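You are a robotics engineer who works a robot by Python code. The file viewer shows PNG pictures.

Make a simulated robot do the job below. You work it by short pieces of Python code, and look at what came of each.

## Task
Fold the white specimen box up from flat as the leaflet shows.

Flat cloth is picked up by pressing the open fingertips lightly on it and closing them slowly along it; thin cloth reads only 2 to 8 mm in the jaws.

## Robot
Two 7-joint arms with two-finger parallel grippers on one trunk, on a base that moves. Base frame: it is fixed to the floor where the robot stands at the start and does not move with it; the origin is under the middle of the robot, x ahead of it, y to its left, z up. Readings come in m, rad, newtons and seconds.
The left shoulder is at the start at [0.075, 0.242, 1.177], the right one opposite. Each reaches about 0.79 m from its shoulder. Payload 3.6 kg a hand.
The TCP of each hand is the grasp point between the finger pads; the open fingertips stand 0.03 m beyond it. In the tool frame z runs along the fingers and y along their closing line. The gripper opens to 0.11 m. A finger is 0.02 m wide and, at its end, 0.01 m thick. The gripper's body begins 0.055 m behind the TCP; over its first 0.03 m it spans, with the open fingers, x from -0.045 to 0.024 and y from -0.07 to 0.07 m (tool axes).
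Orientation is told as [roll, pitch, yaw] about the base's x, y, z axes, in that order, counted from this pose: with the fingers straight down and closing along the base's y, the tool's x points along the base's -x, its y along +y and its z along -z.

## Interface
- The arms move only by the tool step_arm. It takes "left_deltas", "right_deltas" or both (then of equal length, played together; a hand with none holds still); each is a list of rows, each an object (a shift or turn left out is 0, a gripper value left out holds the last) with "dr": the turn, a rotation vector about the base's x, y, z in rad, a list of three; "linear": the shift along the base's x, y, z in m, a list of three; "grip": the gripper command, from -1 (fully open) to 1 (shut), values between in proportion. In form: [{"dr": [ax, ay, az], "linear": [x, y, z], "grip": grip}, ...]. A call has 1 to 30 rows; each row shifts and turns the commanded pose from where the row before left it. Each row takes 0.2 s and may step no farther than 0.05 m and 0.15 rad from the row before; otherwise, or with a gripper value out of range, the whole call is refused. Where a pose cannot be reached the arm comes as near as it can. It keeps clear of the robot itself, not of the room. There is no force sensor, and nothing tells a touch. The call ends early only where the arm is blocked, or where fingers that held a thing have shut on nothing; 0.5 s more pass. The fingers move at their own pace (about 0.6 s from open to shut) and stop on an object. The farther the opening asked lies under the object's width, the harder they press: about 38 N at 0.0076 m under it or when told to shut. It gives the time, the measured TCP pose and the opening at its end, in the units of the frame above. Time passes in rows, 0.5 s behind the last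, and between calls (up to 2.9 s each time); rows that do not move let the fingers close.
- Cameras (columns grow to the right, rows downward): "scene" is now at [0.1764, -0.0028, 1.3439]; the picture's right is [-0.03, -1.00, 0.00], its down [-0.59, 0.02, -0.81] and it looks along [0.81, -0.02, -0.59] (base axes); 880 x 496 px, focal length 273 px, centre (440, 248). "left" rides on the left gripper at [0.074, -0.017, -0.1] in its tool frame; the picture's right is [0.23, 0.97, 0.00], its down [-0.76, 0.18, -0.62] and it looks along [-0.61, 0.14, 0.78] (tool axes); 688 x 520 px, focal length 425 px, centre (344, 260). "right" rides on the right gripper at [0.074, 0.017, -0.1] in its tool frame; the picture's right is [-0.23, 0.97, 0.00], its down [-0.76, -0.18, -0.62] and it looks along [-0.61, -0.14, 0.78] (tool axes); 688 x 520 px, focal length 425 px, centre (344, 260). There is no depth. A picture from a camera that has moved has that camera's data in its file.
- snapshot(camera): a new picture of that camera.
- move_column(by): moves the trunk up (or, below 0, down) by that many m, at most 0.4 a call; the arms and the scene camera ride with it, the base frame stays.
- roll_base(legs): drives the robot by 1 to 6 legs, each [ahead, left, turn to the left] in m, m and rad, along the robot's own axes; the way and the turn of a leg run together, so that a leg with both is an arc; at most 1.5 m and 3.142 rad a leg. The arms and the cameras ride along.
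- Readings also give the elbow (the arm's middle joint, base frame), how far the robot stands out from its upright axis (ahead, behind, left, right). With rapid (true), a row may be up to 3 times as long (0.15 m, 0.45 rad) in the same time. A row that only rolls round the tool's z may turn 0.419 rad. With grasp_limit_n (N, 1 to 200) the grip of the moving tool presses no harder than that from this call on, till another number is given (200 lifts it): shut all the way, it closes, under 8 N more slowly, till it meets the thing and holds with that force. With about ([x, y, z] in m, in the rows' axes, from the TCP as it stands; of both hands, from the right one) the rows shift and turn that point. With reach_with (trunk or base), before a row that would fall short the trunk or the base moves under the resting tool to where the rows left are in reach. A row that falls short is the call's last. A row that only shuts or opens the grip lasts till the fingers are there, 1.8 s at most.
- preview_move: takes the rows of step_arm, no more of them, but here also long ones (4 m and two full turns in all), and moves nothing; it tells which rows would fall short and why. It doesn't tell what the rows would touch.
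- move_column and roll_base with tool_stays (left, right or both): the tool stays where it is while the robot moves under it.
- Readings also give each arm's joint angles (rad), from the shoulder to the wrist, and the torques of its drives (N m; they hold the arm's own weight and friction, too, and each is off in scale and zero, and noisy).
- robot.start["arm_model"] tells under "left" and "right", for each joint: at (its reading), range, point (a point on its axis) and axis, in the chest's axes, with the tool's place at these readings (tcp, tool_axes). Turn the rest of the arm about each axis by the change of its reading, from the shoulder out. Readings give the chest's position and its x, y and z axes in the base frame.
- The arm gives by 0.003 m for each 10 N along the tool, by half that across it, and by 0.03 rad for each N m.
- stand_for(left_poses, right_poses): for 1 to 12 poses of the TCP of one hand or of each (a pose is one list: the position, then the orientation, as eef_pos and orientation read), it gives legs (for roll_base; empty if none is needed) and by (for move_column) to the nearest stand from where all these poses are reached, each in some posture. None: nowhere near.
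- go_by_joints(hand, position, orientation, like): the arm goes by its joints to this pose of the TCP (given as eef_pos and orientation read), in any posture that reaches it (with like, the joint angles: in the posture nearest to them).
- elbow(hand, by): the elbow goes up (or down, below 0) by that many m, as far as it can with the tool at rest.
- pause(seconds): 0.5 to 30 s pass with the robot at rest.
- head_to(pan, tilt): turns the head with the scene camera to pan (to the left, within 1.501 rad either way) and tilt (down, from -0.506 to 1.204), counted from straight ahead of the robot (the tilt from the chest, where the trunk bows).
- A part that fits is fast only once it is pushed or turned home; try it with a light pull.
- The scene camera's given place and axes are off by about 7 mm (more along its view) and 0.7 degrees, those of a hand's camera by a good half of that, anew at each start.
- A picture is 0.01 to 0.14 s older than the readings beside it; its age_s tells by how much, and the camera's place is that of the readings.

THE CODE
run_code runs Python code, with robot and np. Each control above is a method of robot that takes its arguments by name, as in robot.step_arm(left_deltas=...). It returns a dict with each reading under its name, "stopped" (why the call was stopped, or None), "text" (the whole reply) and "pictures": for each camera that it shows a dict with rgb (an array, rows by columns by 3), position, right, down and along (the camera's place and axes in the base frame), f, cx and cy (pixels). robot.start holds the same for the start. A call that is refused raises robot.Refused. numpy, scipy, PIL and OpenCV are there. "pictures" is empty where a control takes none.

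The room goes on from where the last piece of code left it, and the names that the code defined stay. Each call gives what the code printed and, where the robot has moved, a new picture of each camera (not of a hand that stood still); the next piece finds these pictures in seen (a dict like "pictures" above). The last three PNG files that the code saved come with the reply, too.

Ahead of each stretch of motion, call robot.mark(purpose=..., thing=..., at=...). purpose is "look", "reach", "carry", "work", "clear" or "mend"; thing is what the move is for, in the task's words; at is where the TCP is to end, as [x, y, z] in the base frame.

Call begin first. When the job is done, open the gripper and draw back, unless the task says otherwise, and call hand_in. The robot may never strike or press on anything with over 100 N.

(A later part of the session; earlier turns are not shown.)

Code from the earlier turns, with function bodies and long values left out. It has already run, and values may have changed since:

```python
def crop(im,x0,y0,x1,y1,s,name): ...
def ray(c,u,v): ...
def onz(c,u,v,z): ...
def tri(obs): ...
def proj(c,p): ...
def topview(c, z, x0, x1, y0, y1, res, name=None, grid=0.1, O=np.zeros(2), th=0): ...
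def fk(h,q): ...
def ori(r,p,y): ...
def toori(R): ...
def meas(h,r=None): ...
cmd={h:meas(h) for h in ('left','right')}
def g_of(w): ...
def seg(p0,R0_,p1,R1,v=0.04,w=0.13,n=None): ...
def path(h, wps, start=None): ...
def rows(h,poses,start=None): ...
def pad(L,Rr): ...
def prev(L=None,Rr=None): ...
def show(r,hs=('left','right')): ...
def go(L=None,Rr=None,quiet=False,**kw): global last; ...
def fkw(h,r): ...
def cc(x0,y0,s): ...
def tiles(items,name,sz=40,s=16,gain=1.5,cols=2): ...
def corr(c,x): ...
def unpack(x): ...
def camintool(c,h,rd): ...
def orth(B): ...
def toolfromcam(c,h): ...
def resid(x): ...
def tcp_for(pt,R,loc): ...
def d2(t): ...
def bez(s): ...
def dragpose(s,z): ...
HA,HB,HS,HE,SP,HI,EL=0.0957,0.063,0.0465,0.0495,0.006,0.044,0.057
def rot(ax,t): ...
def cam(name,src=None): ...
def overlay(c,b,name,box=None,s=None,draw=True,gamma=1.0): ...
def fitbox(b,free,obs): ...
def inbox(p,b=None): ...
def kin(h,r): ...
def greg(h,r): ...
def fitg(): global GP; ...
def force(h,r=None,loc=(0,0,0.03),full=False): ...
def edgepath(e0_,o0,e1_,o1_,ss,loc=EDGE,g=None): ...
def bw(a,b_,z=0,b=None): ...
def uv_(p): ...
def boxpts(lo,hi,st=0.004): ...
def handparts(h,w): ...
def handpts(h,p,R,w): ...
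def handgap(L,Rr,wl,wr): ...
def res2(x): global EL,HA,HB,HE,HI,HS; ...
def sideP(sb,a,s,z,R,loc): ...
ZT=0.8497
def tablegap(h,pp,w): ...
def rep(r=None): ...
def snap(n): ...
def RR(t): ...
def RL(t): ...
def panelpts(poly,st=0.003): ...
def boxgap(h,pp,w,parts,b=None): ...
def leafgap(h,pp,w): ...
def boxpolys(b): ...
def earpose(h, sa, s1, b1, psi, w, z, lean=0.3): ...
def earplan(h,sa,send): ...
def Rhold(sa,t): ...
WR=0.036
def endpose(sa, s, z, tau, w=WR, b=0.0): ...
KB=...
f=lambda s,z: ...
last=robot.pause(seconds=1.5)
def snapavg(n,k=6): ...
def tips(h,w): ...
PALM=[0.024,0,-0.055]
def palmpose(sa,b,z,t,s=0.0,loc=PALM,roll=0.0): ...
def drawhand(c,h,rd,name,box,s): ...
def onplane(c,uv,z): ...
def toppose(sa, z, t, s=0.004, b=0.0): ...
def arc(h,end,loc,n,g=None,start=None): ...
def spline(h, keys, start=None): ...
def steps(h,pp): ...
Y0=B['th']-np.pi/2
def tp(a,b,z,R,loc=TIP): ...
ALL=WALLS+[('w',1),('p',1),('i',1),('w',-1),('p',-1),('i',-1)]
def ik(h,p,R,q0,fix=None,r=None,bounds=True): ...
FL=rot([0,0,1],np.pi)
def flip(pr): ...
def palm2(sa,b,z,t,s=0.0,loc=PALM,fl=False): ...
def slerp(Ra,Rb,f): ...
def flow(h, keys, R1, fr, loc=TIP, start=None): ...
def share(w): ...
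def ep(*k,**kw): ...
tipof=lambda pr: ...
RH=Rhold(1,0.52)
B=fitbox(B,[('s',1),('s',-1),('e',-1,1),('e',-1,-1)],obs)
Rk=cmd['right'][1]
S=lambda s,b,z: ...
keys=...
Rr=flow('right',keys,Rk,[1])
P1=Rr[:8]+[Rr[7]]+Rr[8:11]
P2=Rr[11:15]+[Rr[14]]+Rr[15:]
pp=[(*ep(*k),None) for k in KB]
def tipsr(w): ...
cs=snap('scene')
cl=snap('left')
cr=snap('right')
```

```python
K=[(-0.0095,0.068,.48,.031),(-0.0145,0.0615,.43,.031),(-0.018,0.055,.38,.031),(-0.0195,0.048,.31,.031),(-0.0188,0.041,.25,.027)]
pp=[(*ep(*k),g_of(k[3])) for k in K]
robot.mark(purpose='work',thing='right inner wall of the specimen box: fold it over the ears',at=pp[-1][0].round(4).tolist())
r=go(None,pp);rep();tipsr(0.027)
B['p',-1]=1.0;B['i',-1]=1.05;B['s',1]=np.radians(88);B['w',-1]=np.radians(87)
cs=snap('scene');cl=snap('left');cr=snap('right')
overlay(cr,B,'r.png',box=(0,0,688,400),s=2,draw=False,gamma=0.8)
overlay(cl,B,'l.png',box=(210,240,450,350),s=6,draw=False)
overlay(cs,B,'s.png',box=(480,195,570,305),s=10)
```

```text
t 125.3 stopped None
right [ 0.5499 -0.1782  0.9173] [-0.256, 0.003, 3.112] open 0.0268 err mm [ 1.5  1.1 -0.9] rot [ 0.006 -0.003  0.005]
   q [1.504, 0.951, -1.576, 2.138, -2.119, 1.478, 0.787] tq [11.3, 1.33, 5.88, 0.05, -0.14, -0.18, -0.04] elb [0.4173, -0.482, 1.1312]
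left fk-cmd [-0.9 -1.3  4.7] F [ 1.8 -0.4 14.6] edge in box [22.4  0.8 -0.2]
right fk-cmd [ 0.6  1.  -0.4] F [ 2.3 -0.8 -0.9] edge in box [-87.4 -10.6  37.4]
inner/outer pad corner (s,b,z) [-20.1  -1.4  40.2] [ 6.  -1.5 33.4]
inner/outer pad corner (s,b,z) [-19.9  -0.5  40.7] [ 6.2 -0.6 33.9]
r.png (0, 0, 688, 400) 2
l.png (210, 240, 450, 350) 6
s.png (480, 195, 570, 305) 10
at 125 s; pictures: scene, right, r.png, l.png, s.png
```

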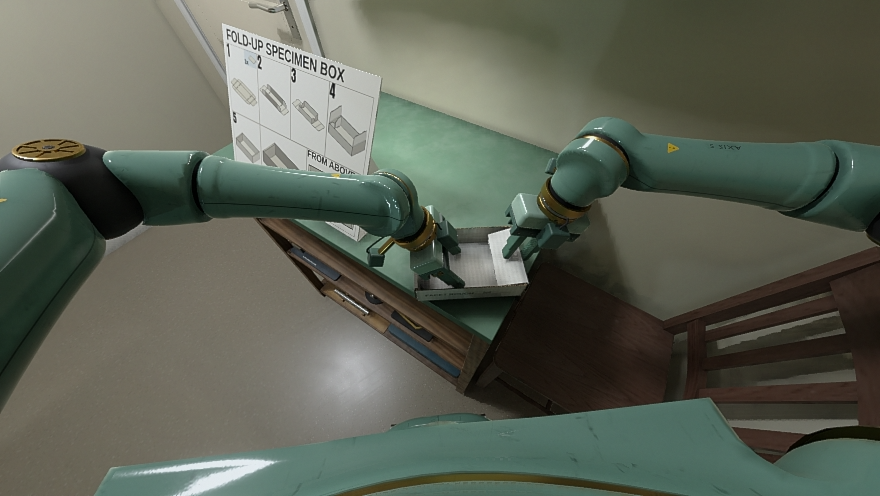

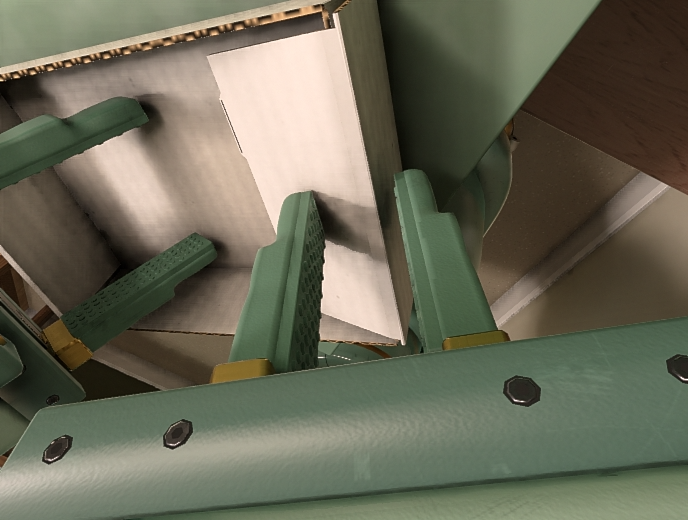

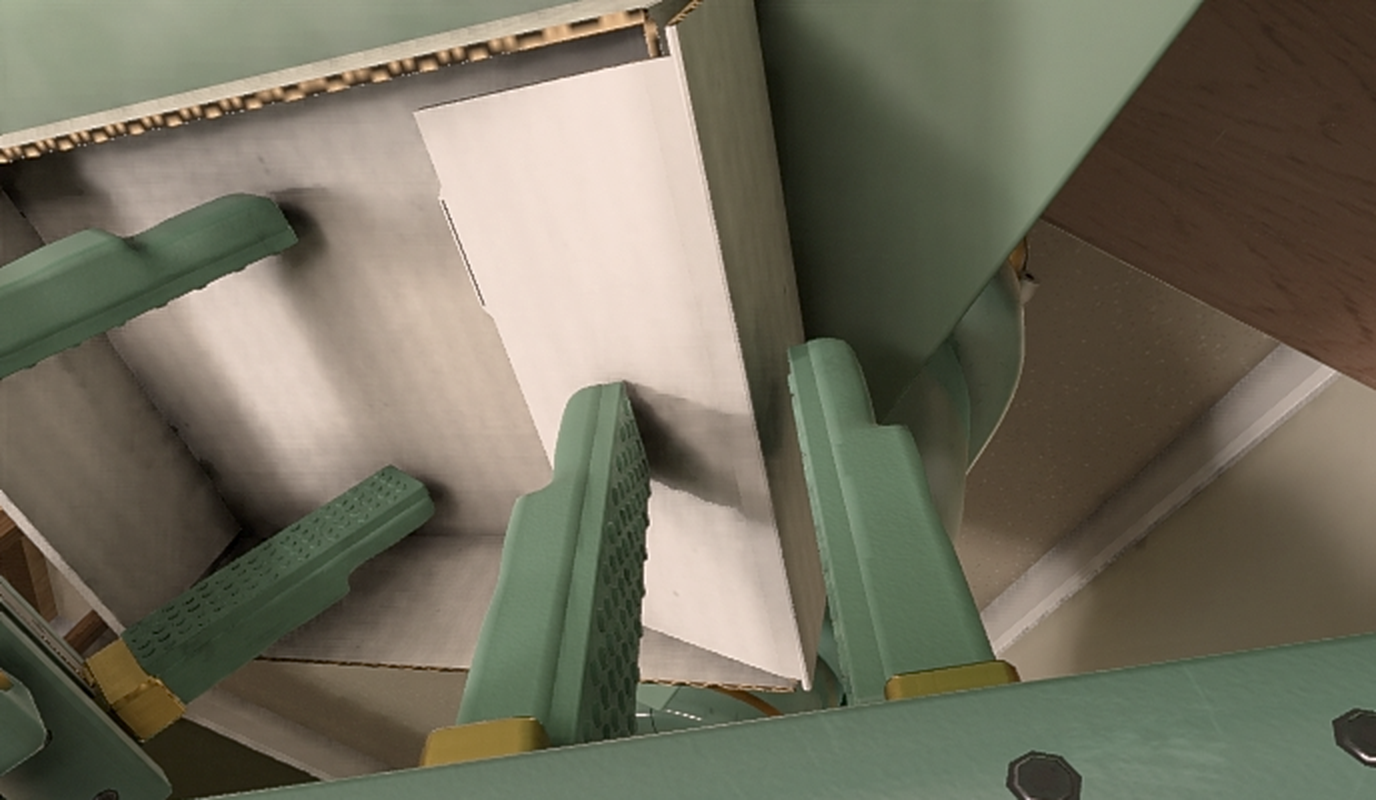

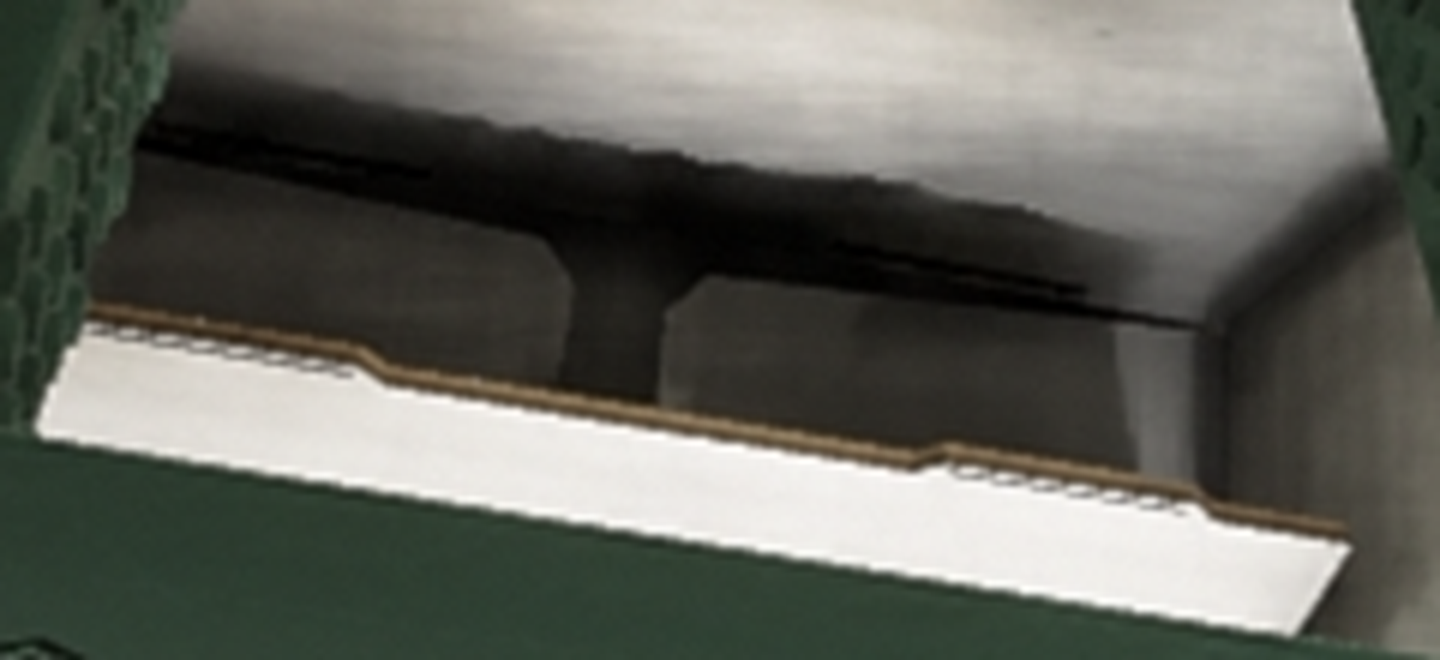

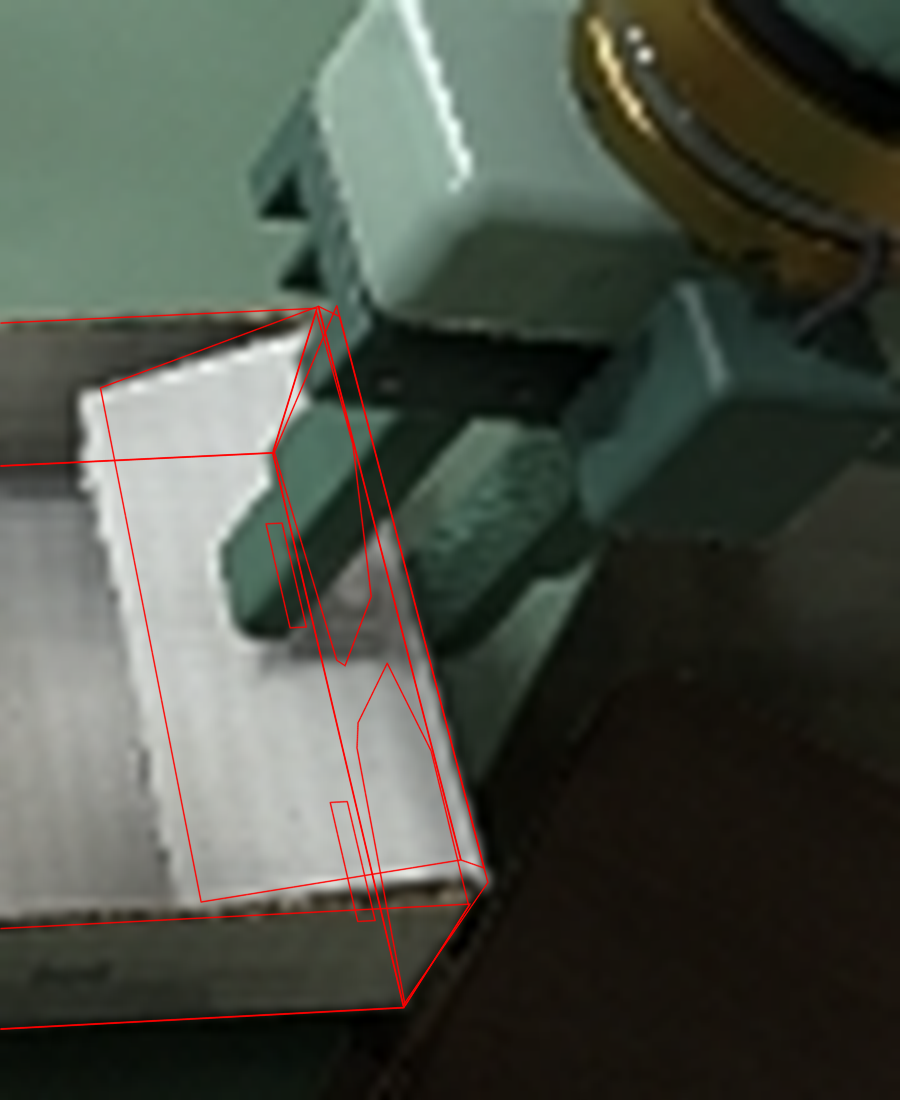

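```python
def rp(s,b,z,tau,t,w):
    R=ori(tau,0,B['th']-np.pi/2)@FL@rot([0,1,0],1*0)
    R=rot(np.r_[d2(B['th']),0],t)@R
    return tcp_for(bw(-HA-s,b,z),R,[0.01,-w/2,0.03]),R
K=[(-0.019,-0.010,0.033,.17,.03,.027),(-0.0197,-0.008,0.026,.08,.10,.027),(-0.017,-0.004,0.020,.02,.22,.023),(-0.0125,0.003,0.015,0,.36,.018),(-0.0095,0.012,0.012,0,.50,.0145),(-0.0095,0.021,0.010,0,.63,.0145),(-0.0095,0.030,0.009,0,.75,.0145),(-0.0095,0.036,0.0085,0,.83,.0145),(-0.0095,0.0385,0.008,0,.86,.0145)]
pp=[(*rp(*k),g_of(k[5])) for k in K]
print(*steps('right',pp),sep='\n')
p,R,_=pp[-1];print(inbox(p+R@PALM),np.abs(R-palm2(-1,0,0,-0.86,fl=True)[1]).max())
print(handgap(None,pp,0.064,0.02),tablegap('right',pp,0.02),boxgap('right',pp,0.02,[('s',1),('s',-1)]))
r=prev(None,pp+[(*palm2(-1,-0.035,0.036,-0.905,fl=True),None)])
if 'every row' in r['text']:
    robot.mark(purpose='work',thing='right inner wall of the specimen box: fold it down inside',at=pp[-1][0].round(4).tolist())
    r=go(None,pp);rep();tipsr(0.0145)
    B['p',-1]=0.9;B['i',-1]=2.1;B['w',-1]=np.radians(88)
    cs=snap('scene');cl=snap('left');cr=snap('right')
    overlay(cr,B,'r.png',box=(0,0,688,400),s=2,gamma=0.7)
    overlay(cl,B,'l.png',box=(210,240,450,350),s=6,draw=False)
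```

```text
[0.007 0.006 0.005 0.005 0.006 0.006 0.006 0.004 0.002]
[0.085 0.114 0.134 0.141 0.14  0.13  0.12  0.08  0.03 ]
[-0.0921 -0.0351  0.0528] 1.1102230246251565e-16
[68 56 49 49 51 51 51 51 51] [29 25 21 17 14 12 11 10 10] [54 52 48 42 34 26 19 14 12]
every row is in reach
t 127.7 stopped None
right [ 0.5284 -0.173   0.8857] [-0.007, -0.859, 3.108] open 0.0147 err mm [ 2.1  1.6 -1. ] rot [ 0.005 -0.001 -0.004]
   q [1.543, 0.536, -1.834, 1.443, -1.724, 2.129, 0.173] tq [14.64, 0.33, 5.49, 0.67, 0.31, 0.62, 0.06] elb [0.4947, -0.3791, 1.1179]
left fk-cmd [-2.4 -1.7  5. ] F [ 0.1 -0.1 15.3] edge in box [22.   2.3  0. ]
right fk-cmd [1.3 1.5 1. ] F [ 0.9 -2.   0.1] edge in box [-90.3  37.2   8.9]
inner/outer pad corner (s,b,z) [-11.3  42.9  14.6] [ 3.2 43.  14.6]
inner/outer pad corner (s,b,z) [-11.2  43.7  16.6] [ 3.3 43.8 16.5]
r.png (0, 0, 688, 400) 2
l.png (210, 240, 450, 350) 6
at 128 s; pictures: scene, right, r.png, l.png
```

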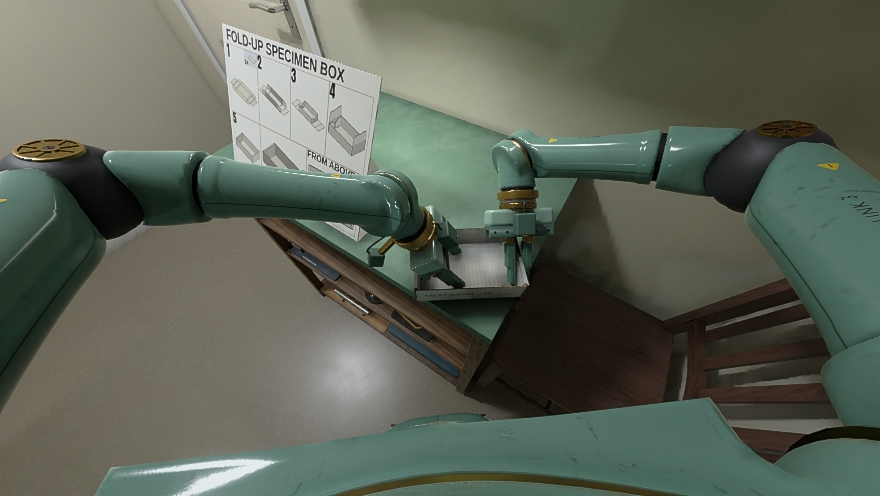

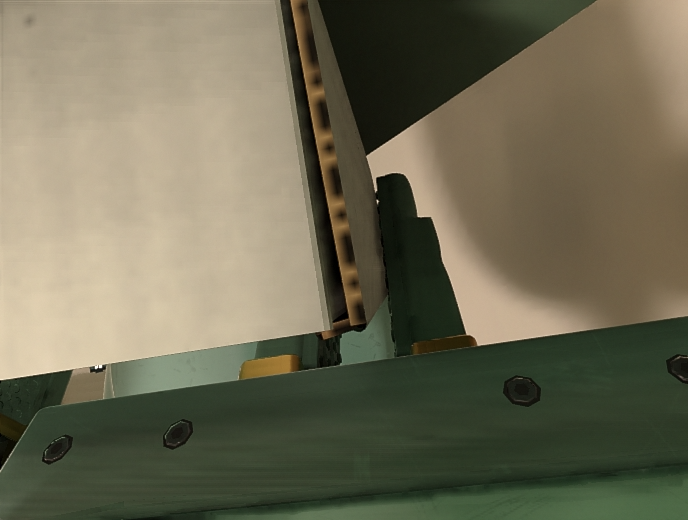

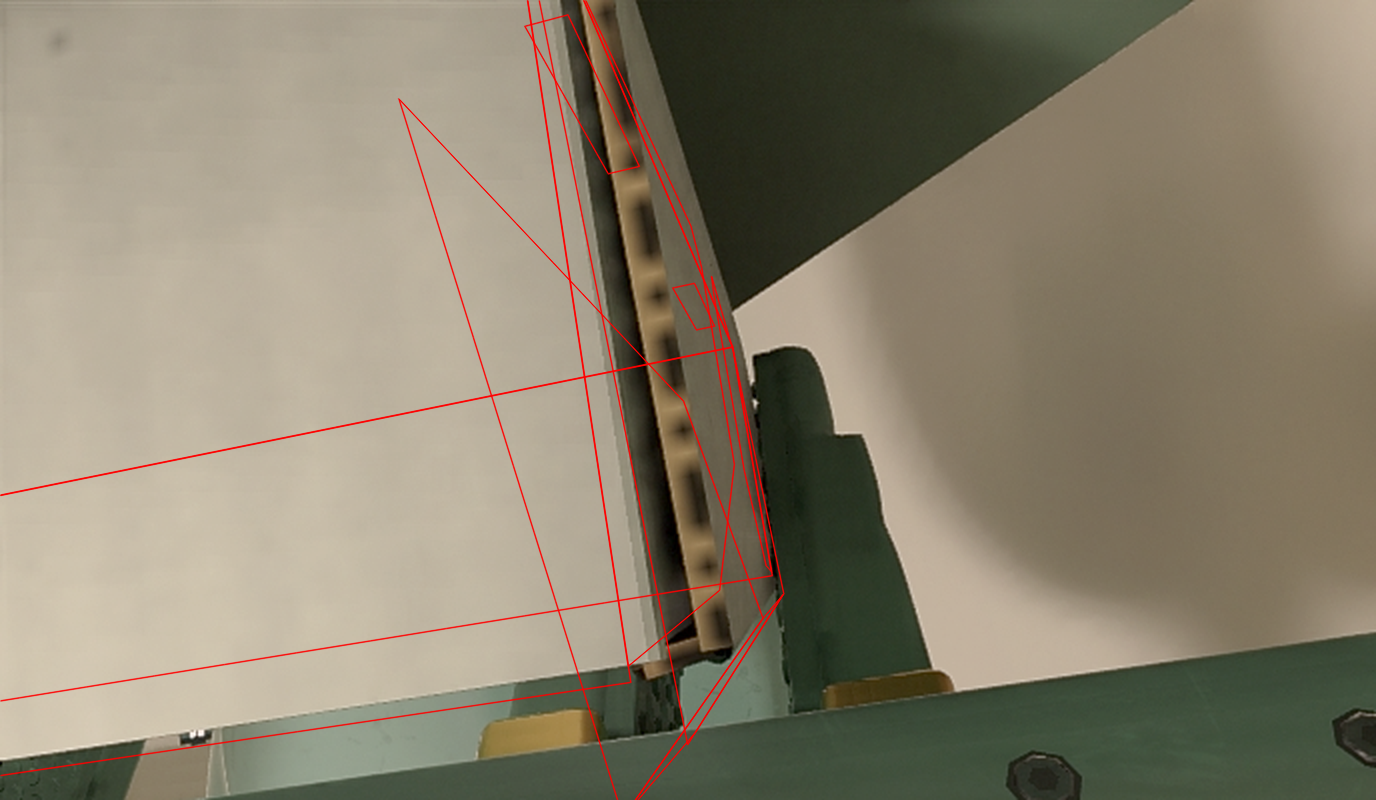

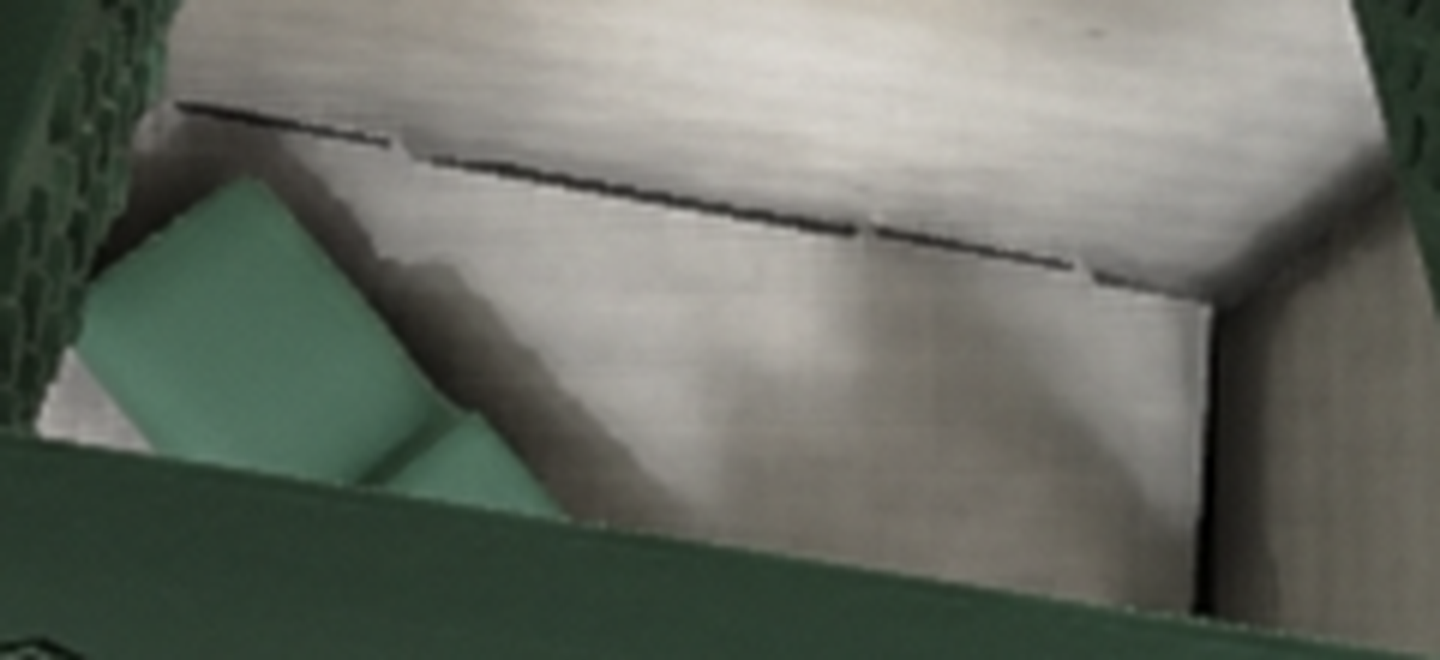

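```python
q=inbox(cmd['right'][0]+cmd['right'][1]@PALM);RS=-q[0]-HA+0.0045;print(RS)
E=palm2(-1,-0.035,0.0505,-0.86,s=RS,fl=True)
pp=arc('right',E,PALM,2,g=1.0);pp=[(pp[0][0],pp[0][1],None),pp[1],pp[1],pp[1]][:3]
robot.mark(purpose='work',thing='right inner wall of the specimen box: press it out against the ears',at=E[0].round(4).tolist())
r=go(None,pp,grasp_limit_n=8);rep();tipsr(last['right_opening'])
cs=snap('scene');cl=snap('left');cr=snap('right')
overlay(cr,B,'r.png',box=(200,150,480,390),s=4,gamma=0.7,draw=False)
overlay(cl,B,'l.png',box=(210,240,450,350),s=6,draw=False)
```

```text
0.0022500000000000254
t 128.7 stopped None
right [ 0.5278 -0.1766  0.8858] [-0.009, -0.863, 3.107] open 0.0068 err mm [1.7 2.5 1.5] rot [ 0.006  0.003 -0.007]
   q [1.541, 0.545, -1.84, 1.443, -1.726, 2.129, 0.162] tq [13.78, 1.19, 3.51, -0.51, -0.55, 0.38, 0.0] elb [0.4916, -0.382, 1.1214]
left fk-cmd [-2.7 -1.6  4.5] F [-1.  -0.2 16.9] edge in box [22.   2.6 -0.4]
right fk-cmd [0.9 1.7 1.1] F [1.3 2.1 2.9] edge in box [-94.6  37.8   6.8]
inner/outer pad corner (s,b,z) [-3.9 43.5 14.8] [ 2.9 43.5 14.8]
inner/outer pad corner (s,b,z) [-3.1 44.3 14.4] [ 3.7 44.3 14.4]
r.png (200, 150, 480, 390) 4
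l.png (210, 240, 450, 350) 6
at 129 s; pictures: scene, right, r.png, l.png
```

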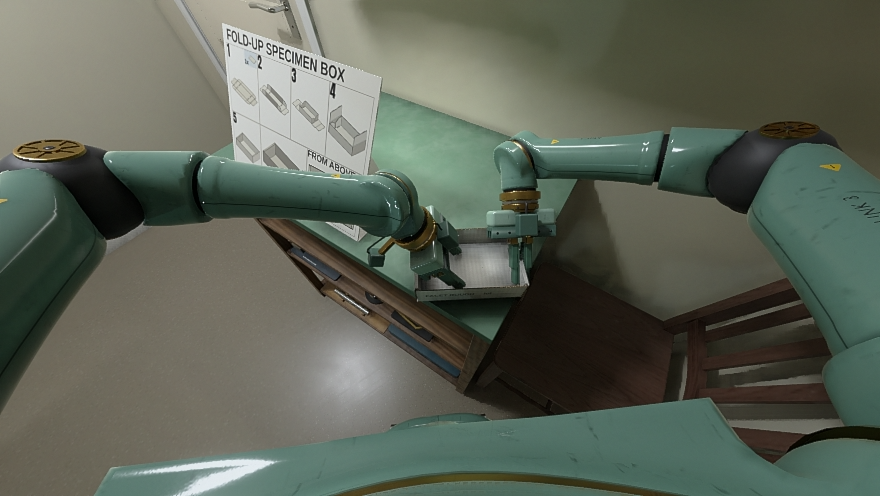

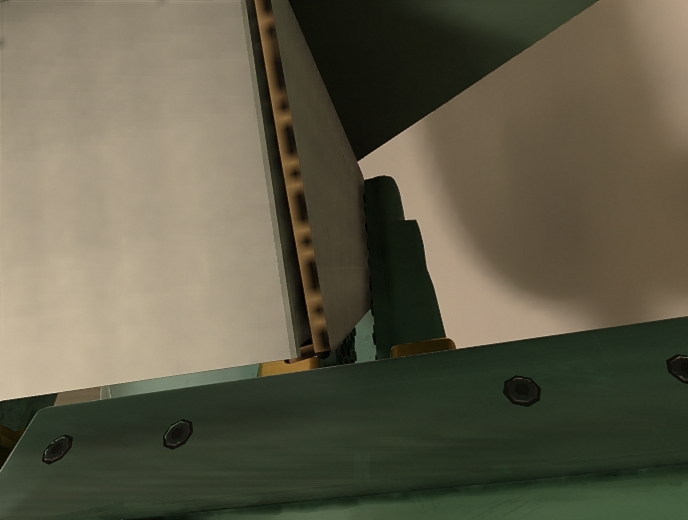

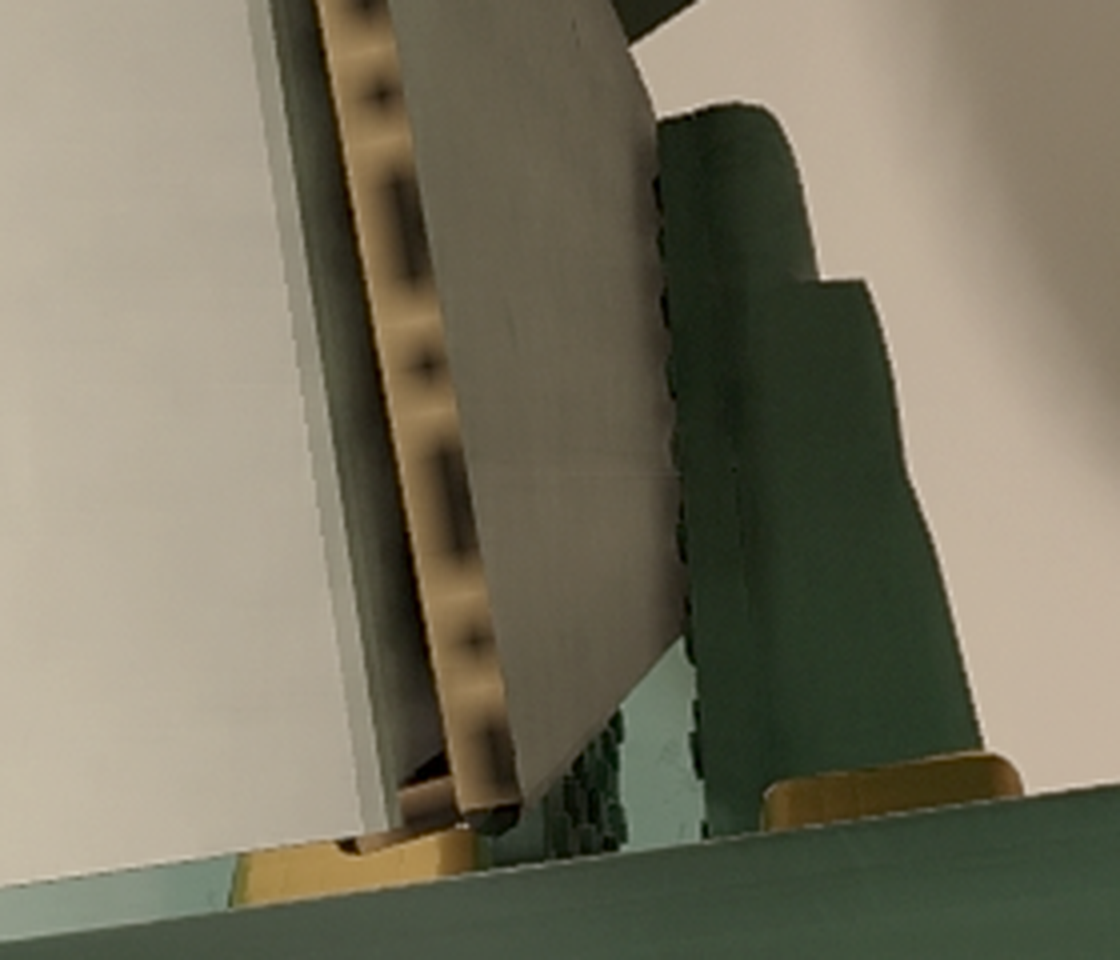

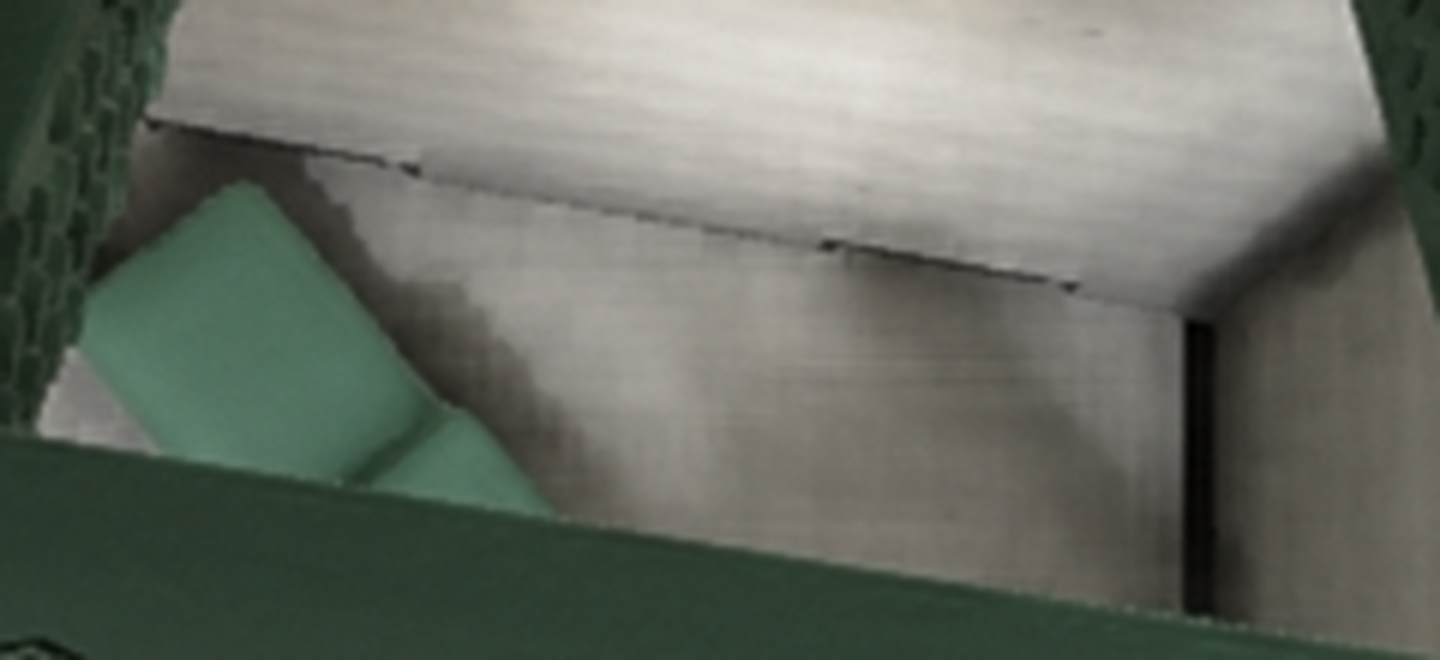

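```python
E=palm2(-1,-0.035,0.0385,-0.89,s=RS-0.0005,fl=True)
pp=arc('right',E,PALM,4)
robot.mark(purpose='work',thing='right end wall of the specimen box: press its top down so the tabs drop into the slots',at=E[0].round(4).tolist())
r=go(None,pp,grasp_limit_n=5);rep();tipsr(last['right_opening'])
p,R,_=fkw('right',last);print('palm',inbox(p+R@PALM),force('right',loc=PALM))
cs=snap('scene');cl=snap('left');cr=snap('right')
overlay(cr,B,'r.png',box=(200,180,480,420),s=4,gamma=0.7,draw=False)
overlay(cl,B,'l.png',box=(210,240,450,350),s=6,draw=False)
```

```text
t 130.0 stopped None
right [ 0.528  -0.1765  0.881 ] [0.002, -0.871, 3.101] open 0.0069 err mm [2.4 2.1 7. ] rot [-0.002 -0.019 -0.004]
   q [1.532, 0.529, -1.848, 1.412, -1.726, 2.133, 0.147] tq [9.01, 0.44, 1.85, -1.85, -1.4, -1.73, -0.1] elb [0.4929, -0.3769, 1.1174]
left fk-cmd [-2.  -2.5  5. ] F [ 2.1 -1.  14.6] edge in box [21.2  1.8  0. ]
right fk-cmd [2.8 1.4 6.5] F [ 0.9 -4.  16.3] edge in box [-94.4  36.6   2.1]
inner/outer pad corner (s,b,z) [-3.9 43.5 10.2] [ 3.  43.5 10.2]
inner/outer pad corner (s,b,z) [-3.4 43.   9.7] [ 3.5 43.   9.7]
palm [-0.095  -0.0374  0.0463] [-6.578  -5.1584 20.7874]
r.png (200, 180, 480, 420) 4
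l.png (210, 240, 450, 350) 6
at 130 s; pictures: scene, right, r.png, l.png
```

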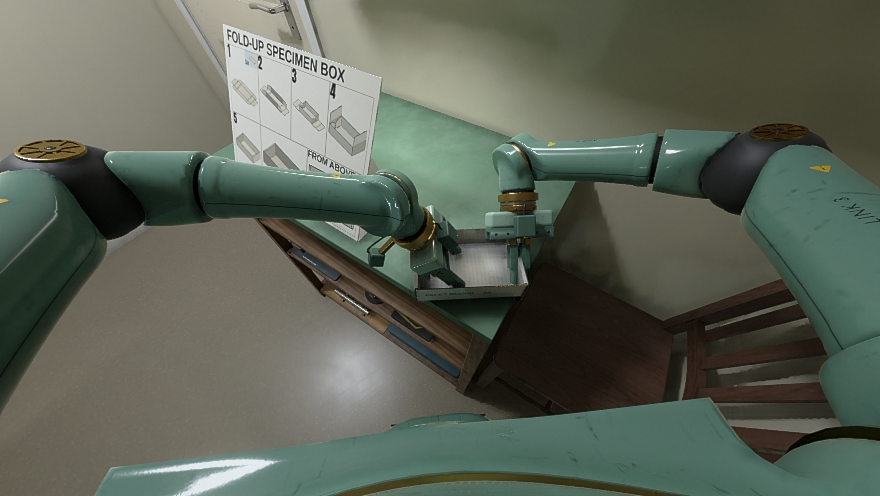

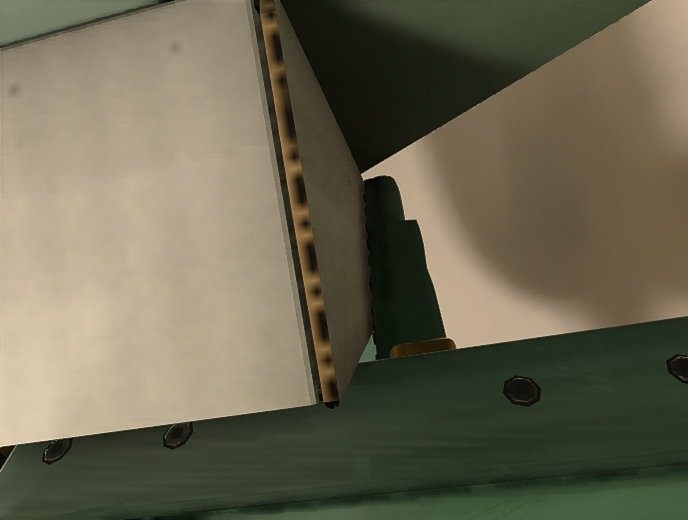

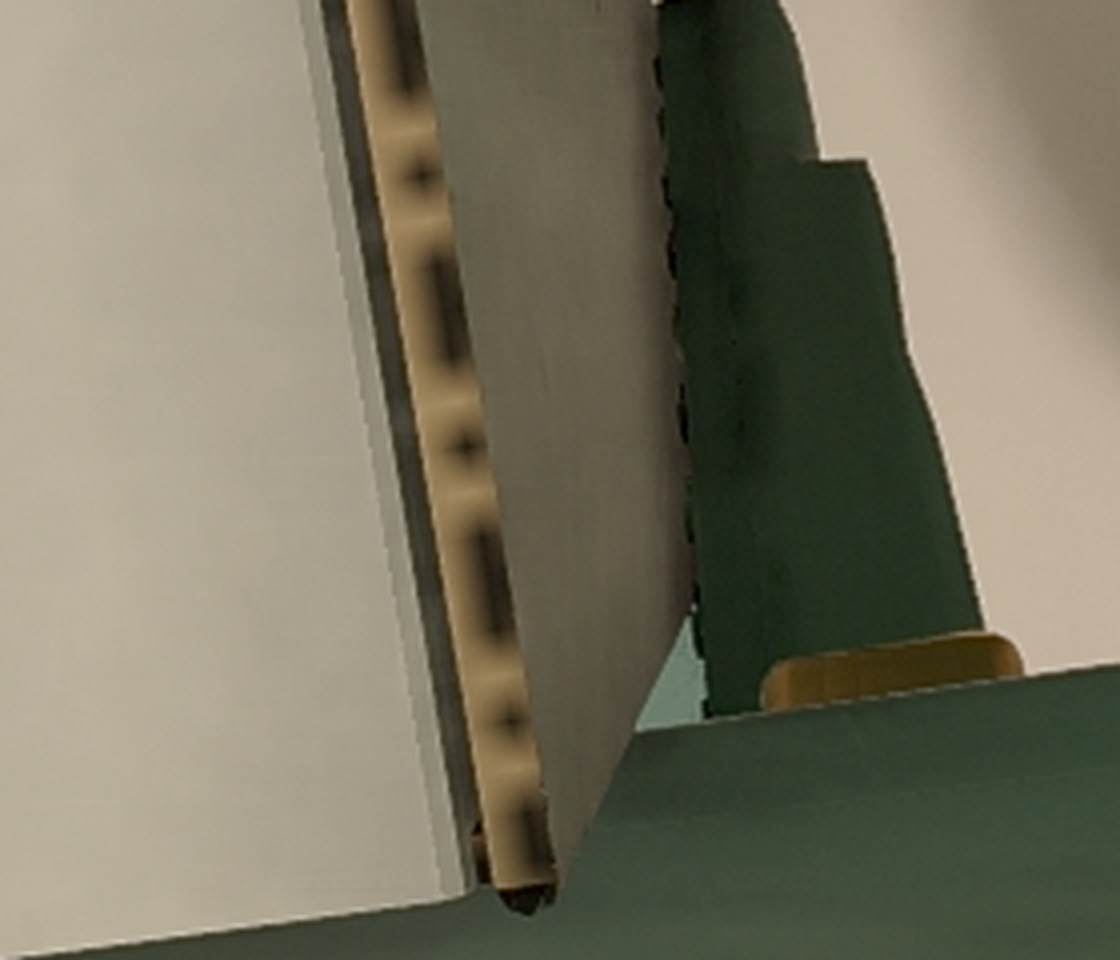

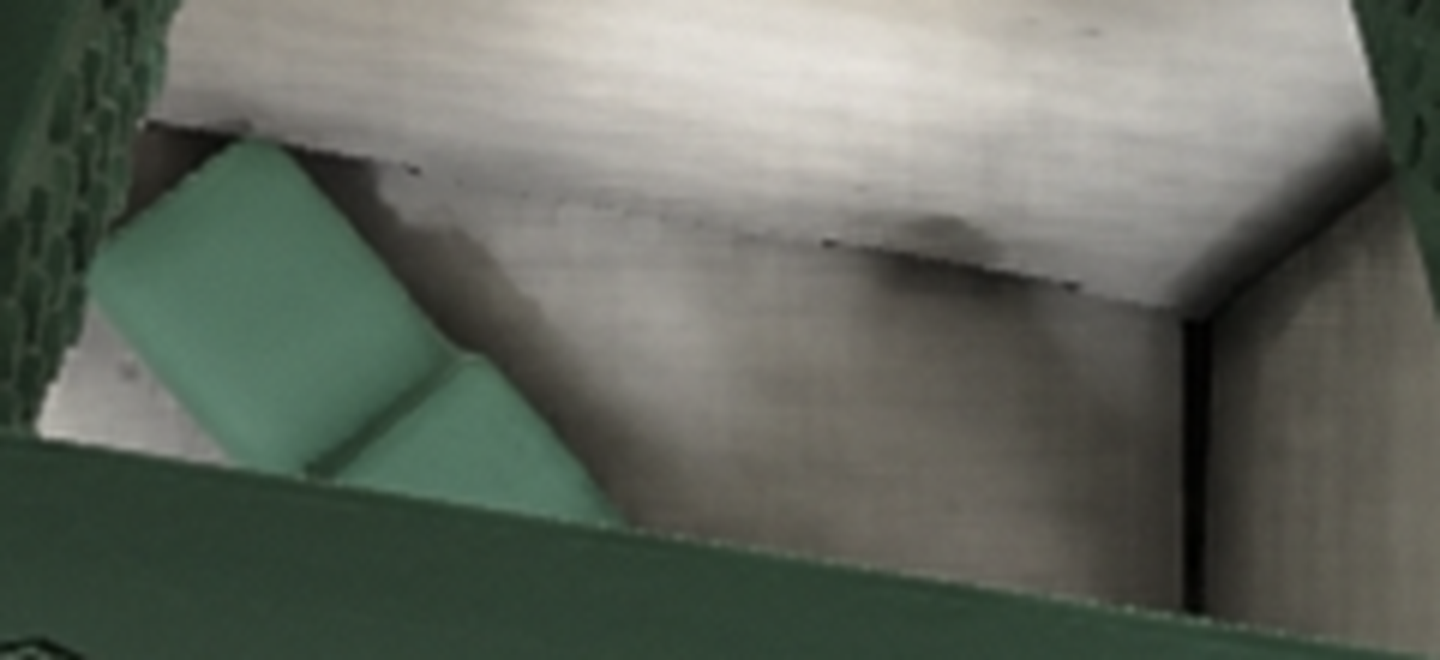

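```python
Ea=palm2(-1,-0.035,0.048,-0.87,s=RS-0.001,fl=True)
Eb=palm2(-1,-0.035,0.060,-0.84,s=RS-0.001,fl=True)
pp=arc('right',Ea,PALM,3,g=g_of(0.026))+arc('right',Eb,PALM,2,start=Ea)
robot.mark(purpose='clear',thing='right end wall of the specimen box: let go and see that the tabs hold',at=Eb[0].round(4).tolist())
r=go(None,pp,grasp_limit_n=20);rep();tipsr(last['right_opening'])
cs=snap('scene');cl=snap('left');cr=snap('right')
overlay(cr,B,'r.png',box=(200,120,480,380),s=4,gamma=0.7,draw=False)
overlay(cl,B,'l.png',box=(210,240,450,350),s=6,draw=False)
overlay(cs,B,'s.png',box=(480,215,560,305),s=10,draw=False)
```

```text
t 131.3 stopped None
right [ 0.5276 -0.1774  0.8913] [0.001, -0.843, 3.104] open 0.026 err mm [ 1.1  0.7 -1.4] rot [-0.001  0.003 -0.002]
   q [1.559, 0.553, -1.834, 1.466, -1.731, 2.128, 0.182] tq [16.12, -0.17, 5.71, -0.46, 0.45, 0.73, 0.01] elb [0.4902, -0.3872, 1.1242]
left fk-cmd [-3.6 -1.6  5.7] F [-0.8  0.2 15.9] edge in box [22.1  3.5  0.7]
right fk-cmd [0.8 0.6 0.8] F [-0.7 -2.  -2.2] edge in box [-94.9  36.9  14.5]
inner/outer pad corner (s,b,z) [-12.5  43.3  19.8] [13.5 43.3 19.9]
inner/outer pad corner (s,b,z) [-12.4  43.5  22. ] [13.6 43.6 22. ]
r.png (200, 120, 480, 380) 4
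l.png (210, 240, 450, 350) 6
s.png (480, 215, 560, 305) 10
at 131 s; pictures: scene, right, r.png, l.png, s.png
```

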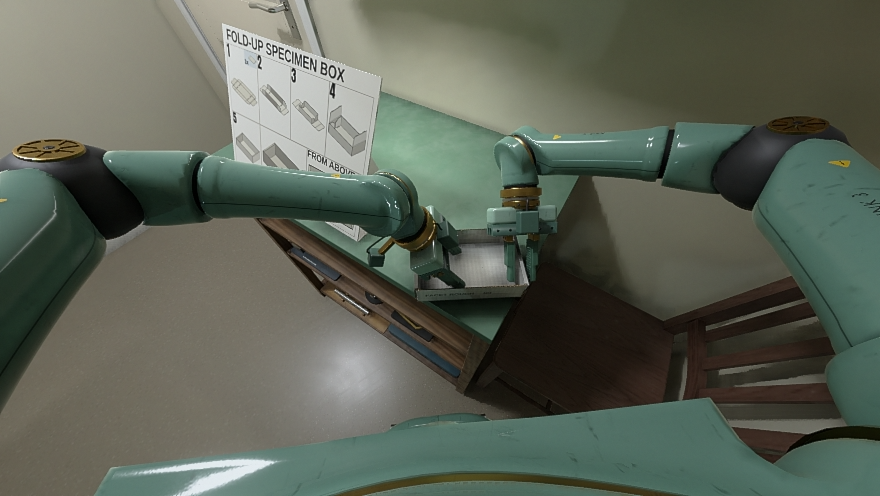

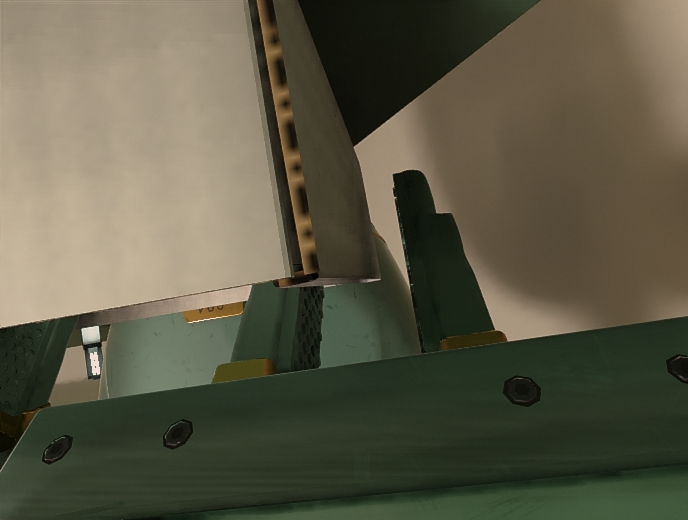

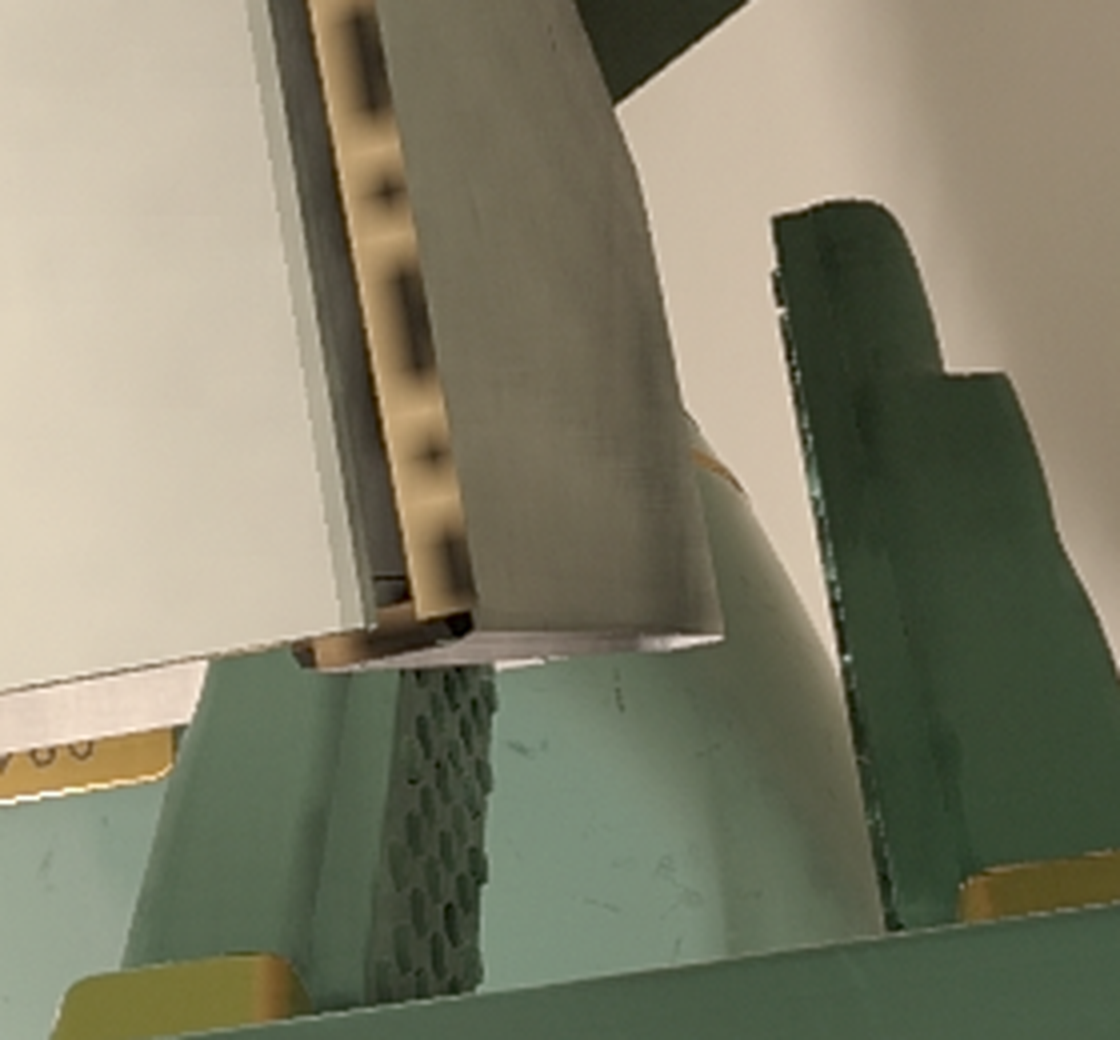

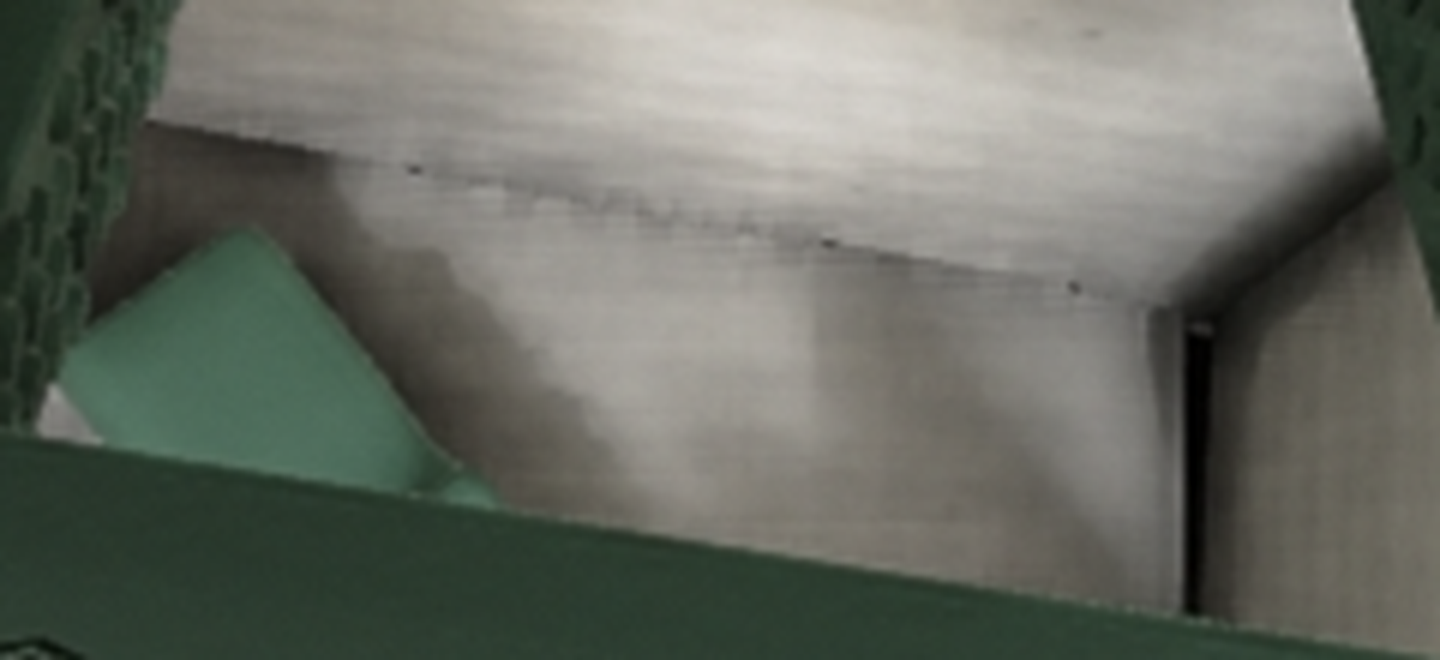

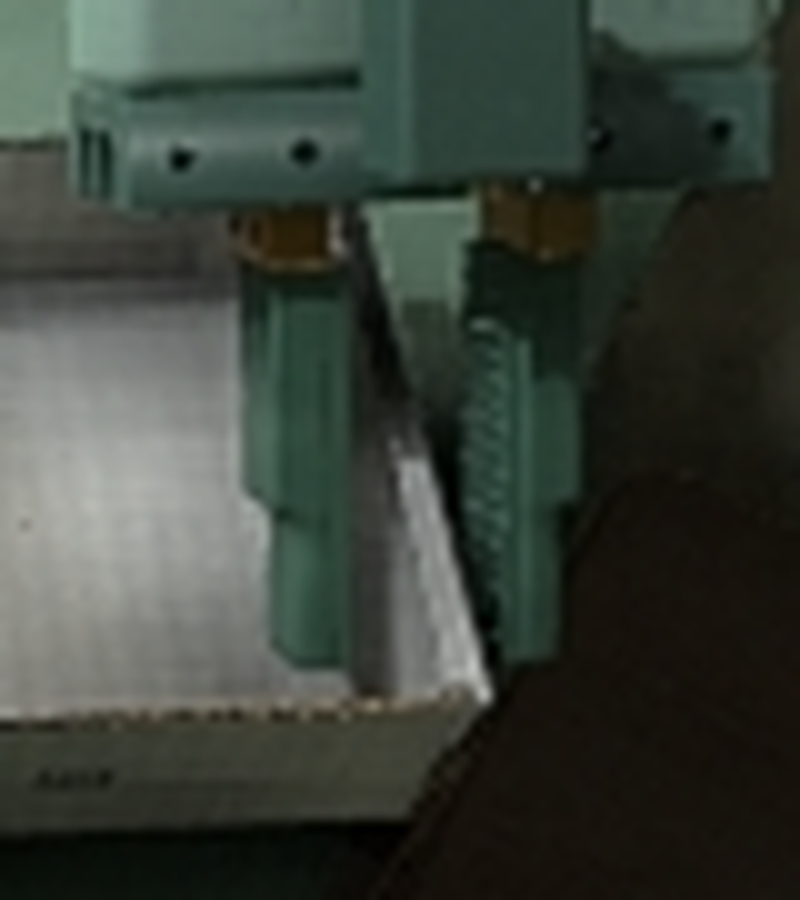

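```python
B['p',-1]=B['i',-1]=B['w',-1]=np.pi/2
for sa in (1,-1): print(uv_(bw(sa*(HA+0.003),HB+0.001)).round(4),uv_(bw(sa*(HA+0.003),HB+0.001-0.03)).round(4))
print(inbox(np.array([0.786,0.013,ZT])),inbox(np.array([0.638,0.133,ZT])))
print(inbox(tipof(cmd['left'])),inbox(tipof(cmd['right'])))
Rr=flow('right',[(3,bw(-HA-0.001,0.03,0.075),None),(9,bw(-0.17,0.03,0.14),g_of(0.09))],ori(0.25,0,Y0)@FL,share([.4,.8]+[1]*6+[.5]))
print(*steps('right',Rr),boxgap('right',Rr,[0.026]*3+[0.06]+[0.09]*5,ALL),sep='\n')
L=flow('left',[(2,bw(0.012,-0.004,0.009),None),(4,bw(-0.012,-0.016,0.009),None),(7,bw(-0.014,-0.047,0.009),None),(8,bw(-0.008,-0.04,0.022),None),(10,bw(0.02,-0.028,0.08),None),(14,bw(0.09,0.02,0.15),g_of(0.09))],RH,[1])
print(steps('left',L)[0],handgap(L,Rr,0.064,0.05),leafgap('left',L,0.09),boxgap('left',L,0.064,ALL),sep='\n')
r=prev(L,Rr)
```

```text
[-0.0103  0.146 ] [0.0139 0.1636]
[ 0.1043 -0.0113] [0.1285 0.0064]
[ 0.1044 -0.2307 -0.0018] [ 0.2192 -0.0787 -0.0018]
[ 0.0153 -0.     -0.    ] [-0.0956  0.0443  0.0211]
[0.022 0.02  0.018 0.016 0.017 0.018 0.02  0.021 0.022]
[0.045 0.091 0.114 0.114 0.114 0.114 0.114 0.114 0.057]
[  6   7  22  43  61  71  82  94 106]
[0.006 0.005 0.013 0.014 0.011 0.013 0.006 0.016 0.031 0.035 0.028 0.028
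 0.028 0.027]
[ 54  54  53  52  61  73  91 113 143 160 169 182 198 218]
[105 106 112 111 103  92  87  94  97  98 103 109 120 134]
[15 12  7  1  0  8 14  7  2 29 51 72 84 96]
every row is in reach
at 131 s; pictures: scene
```

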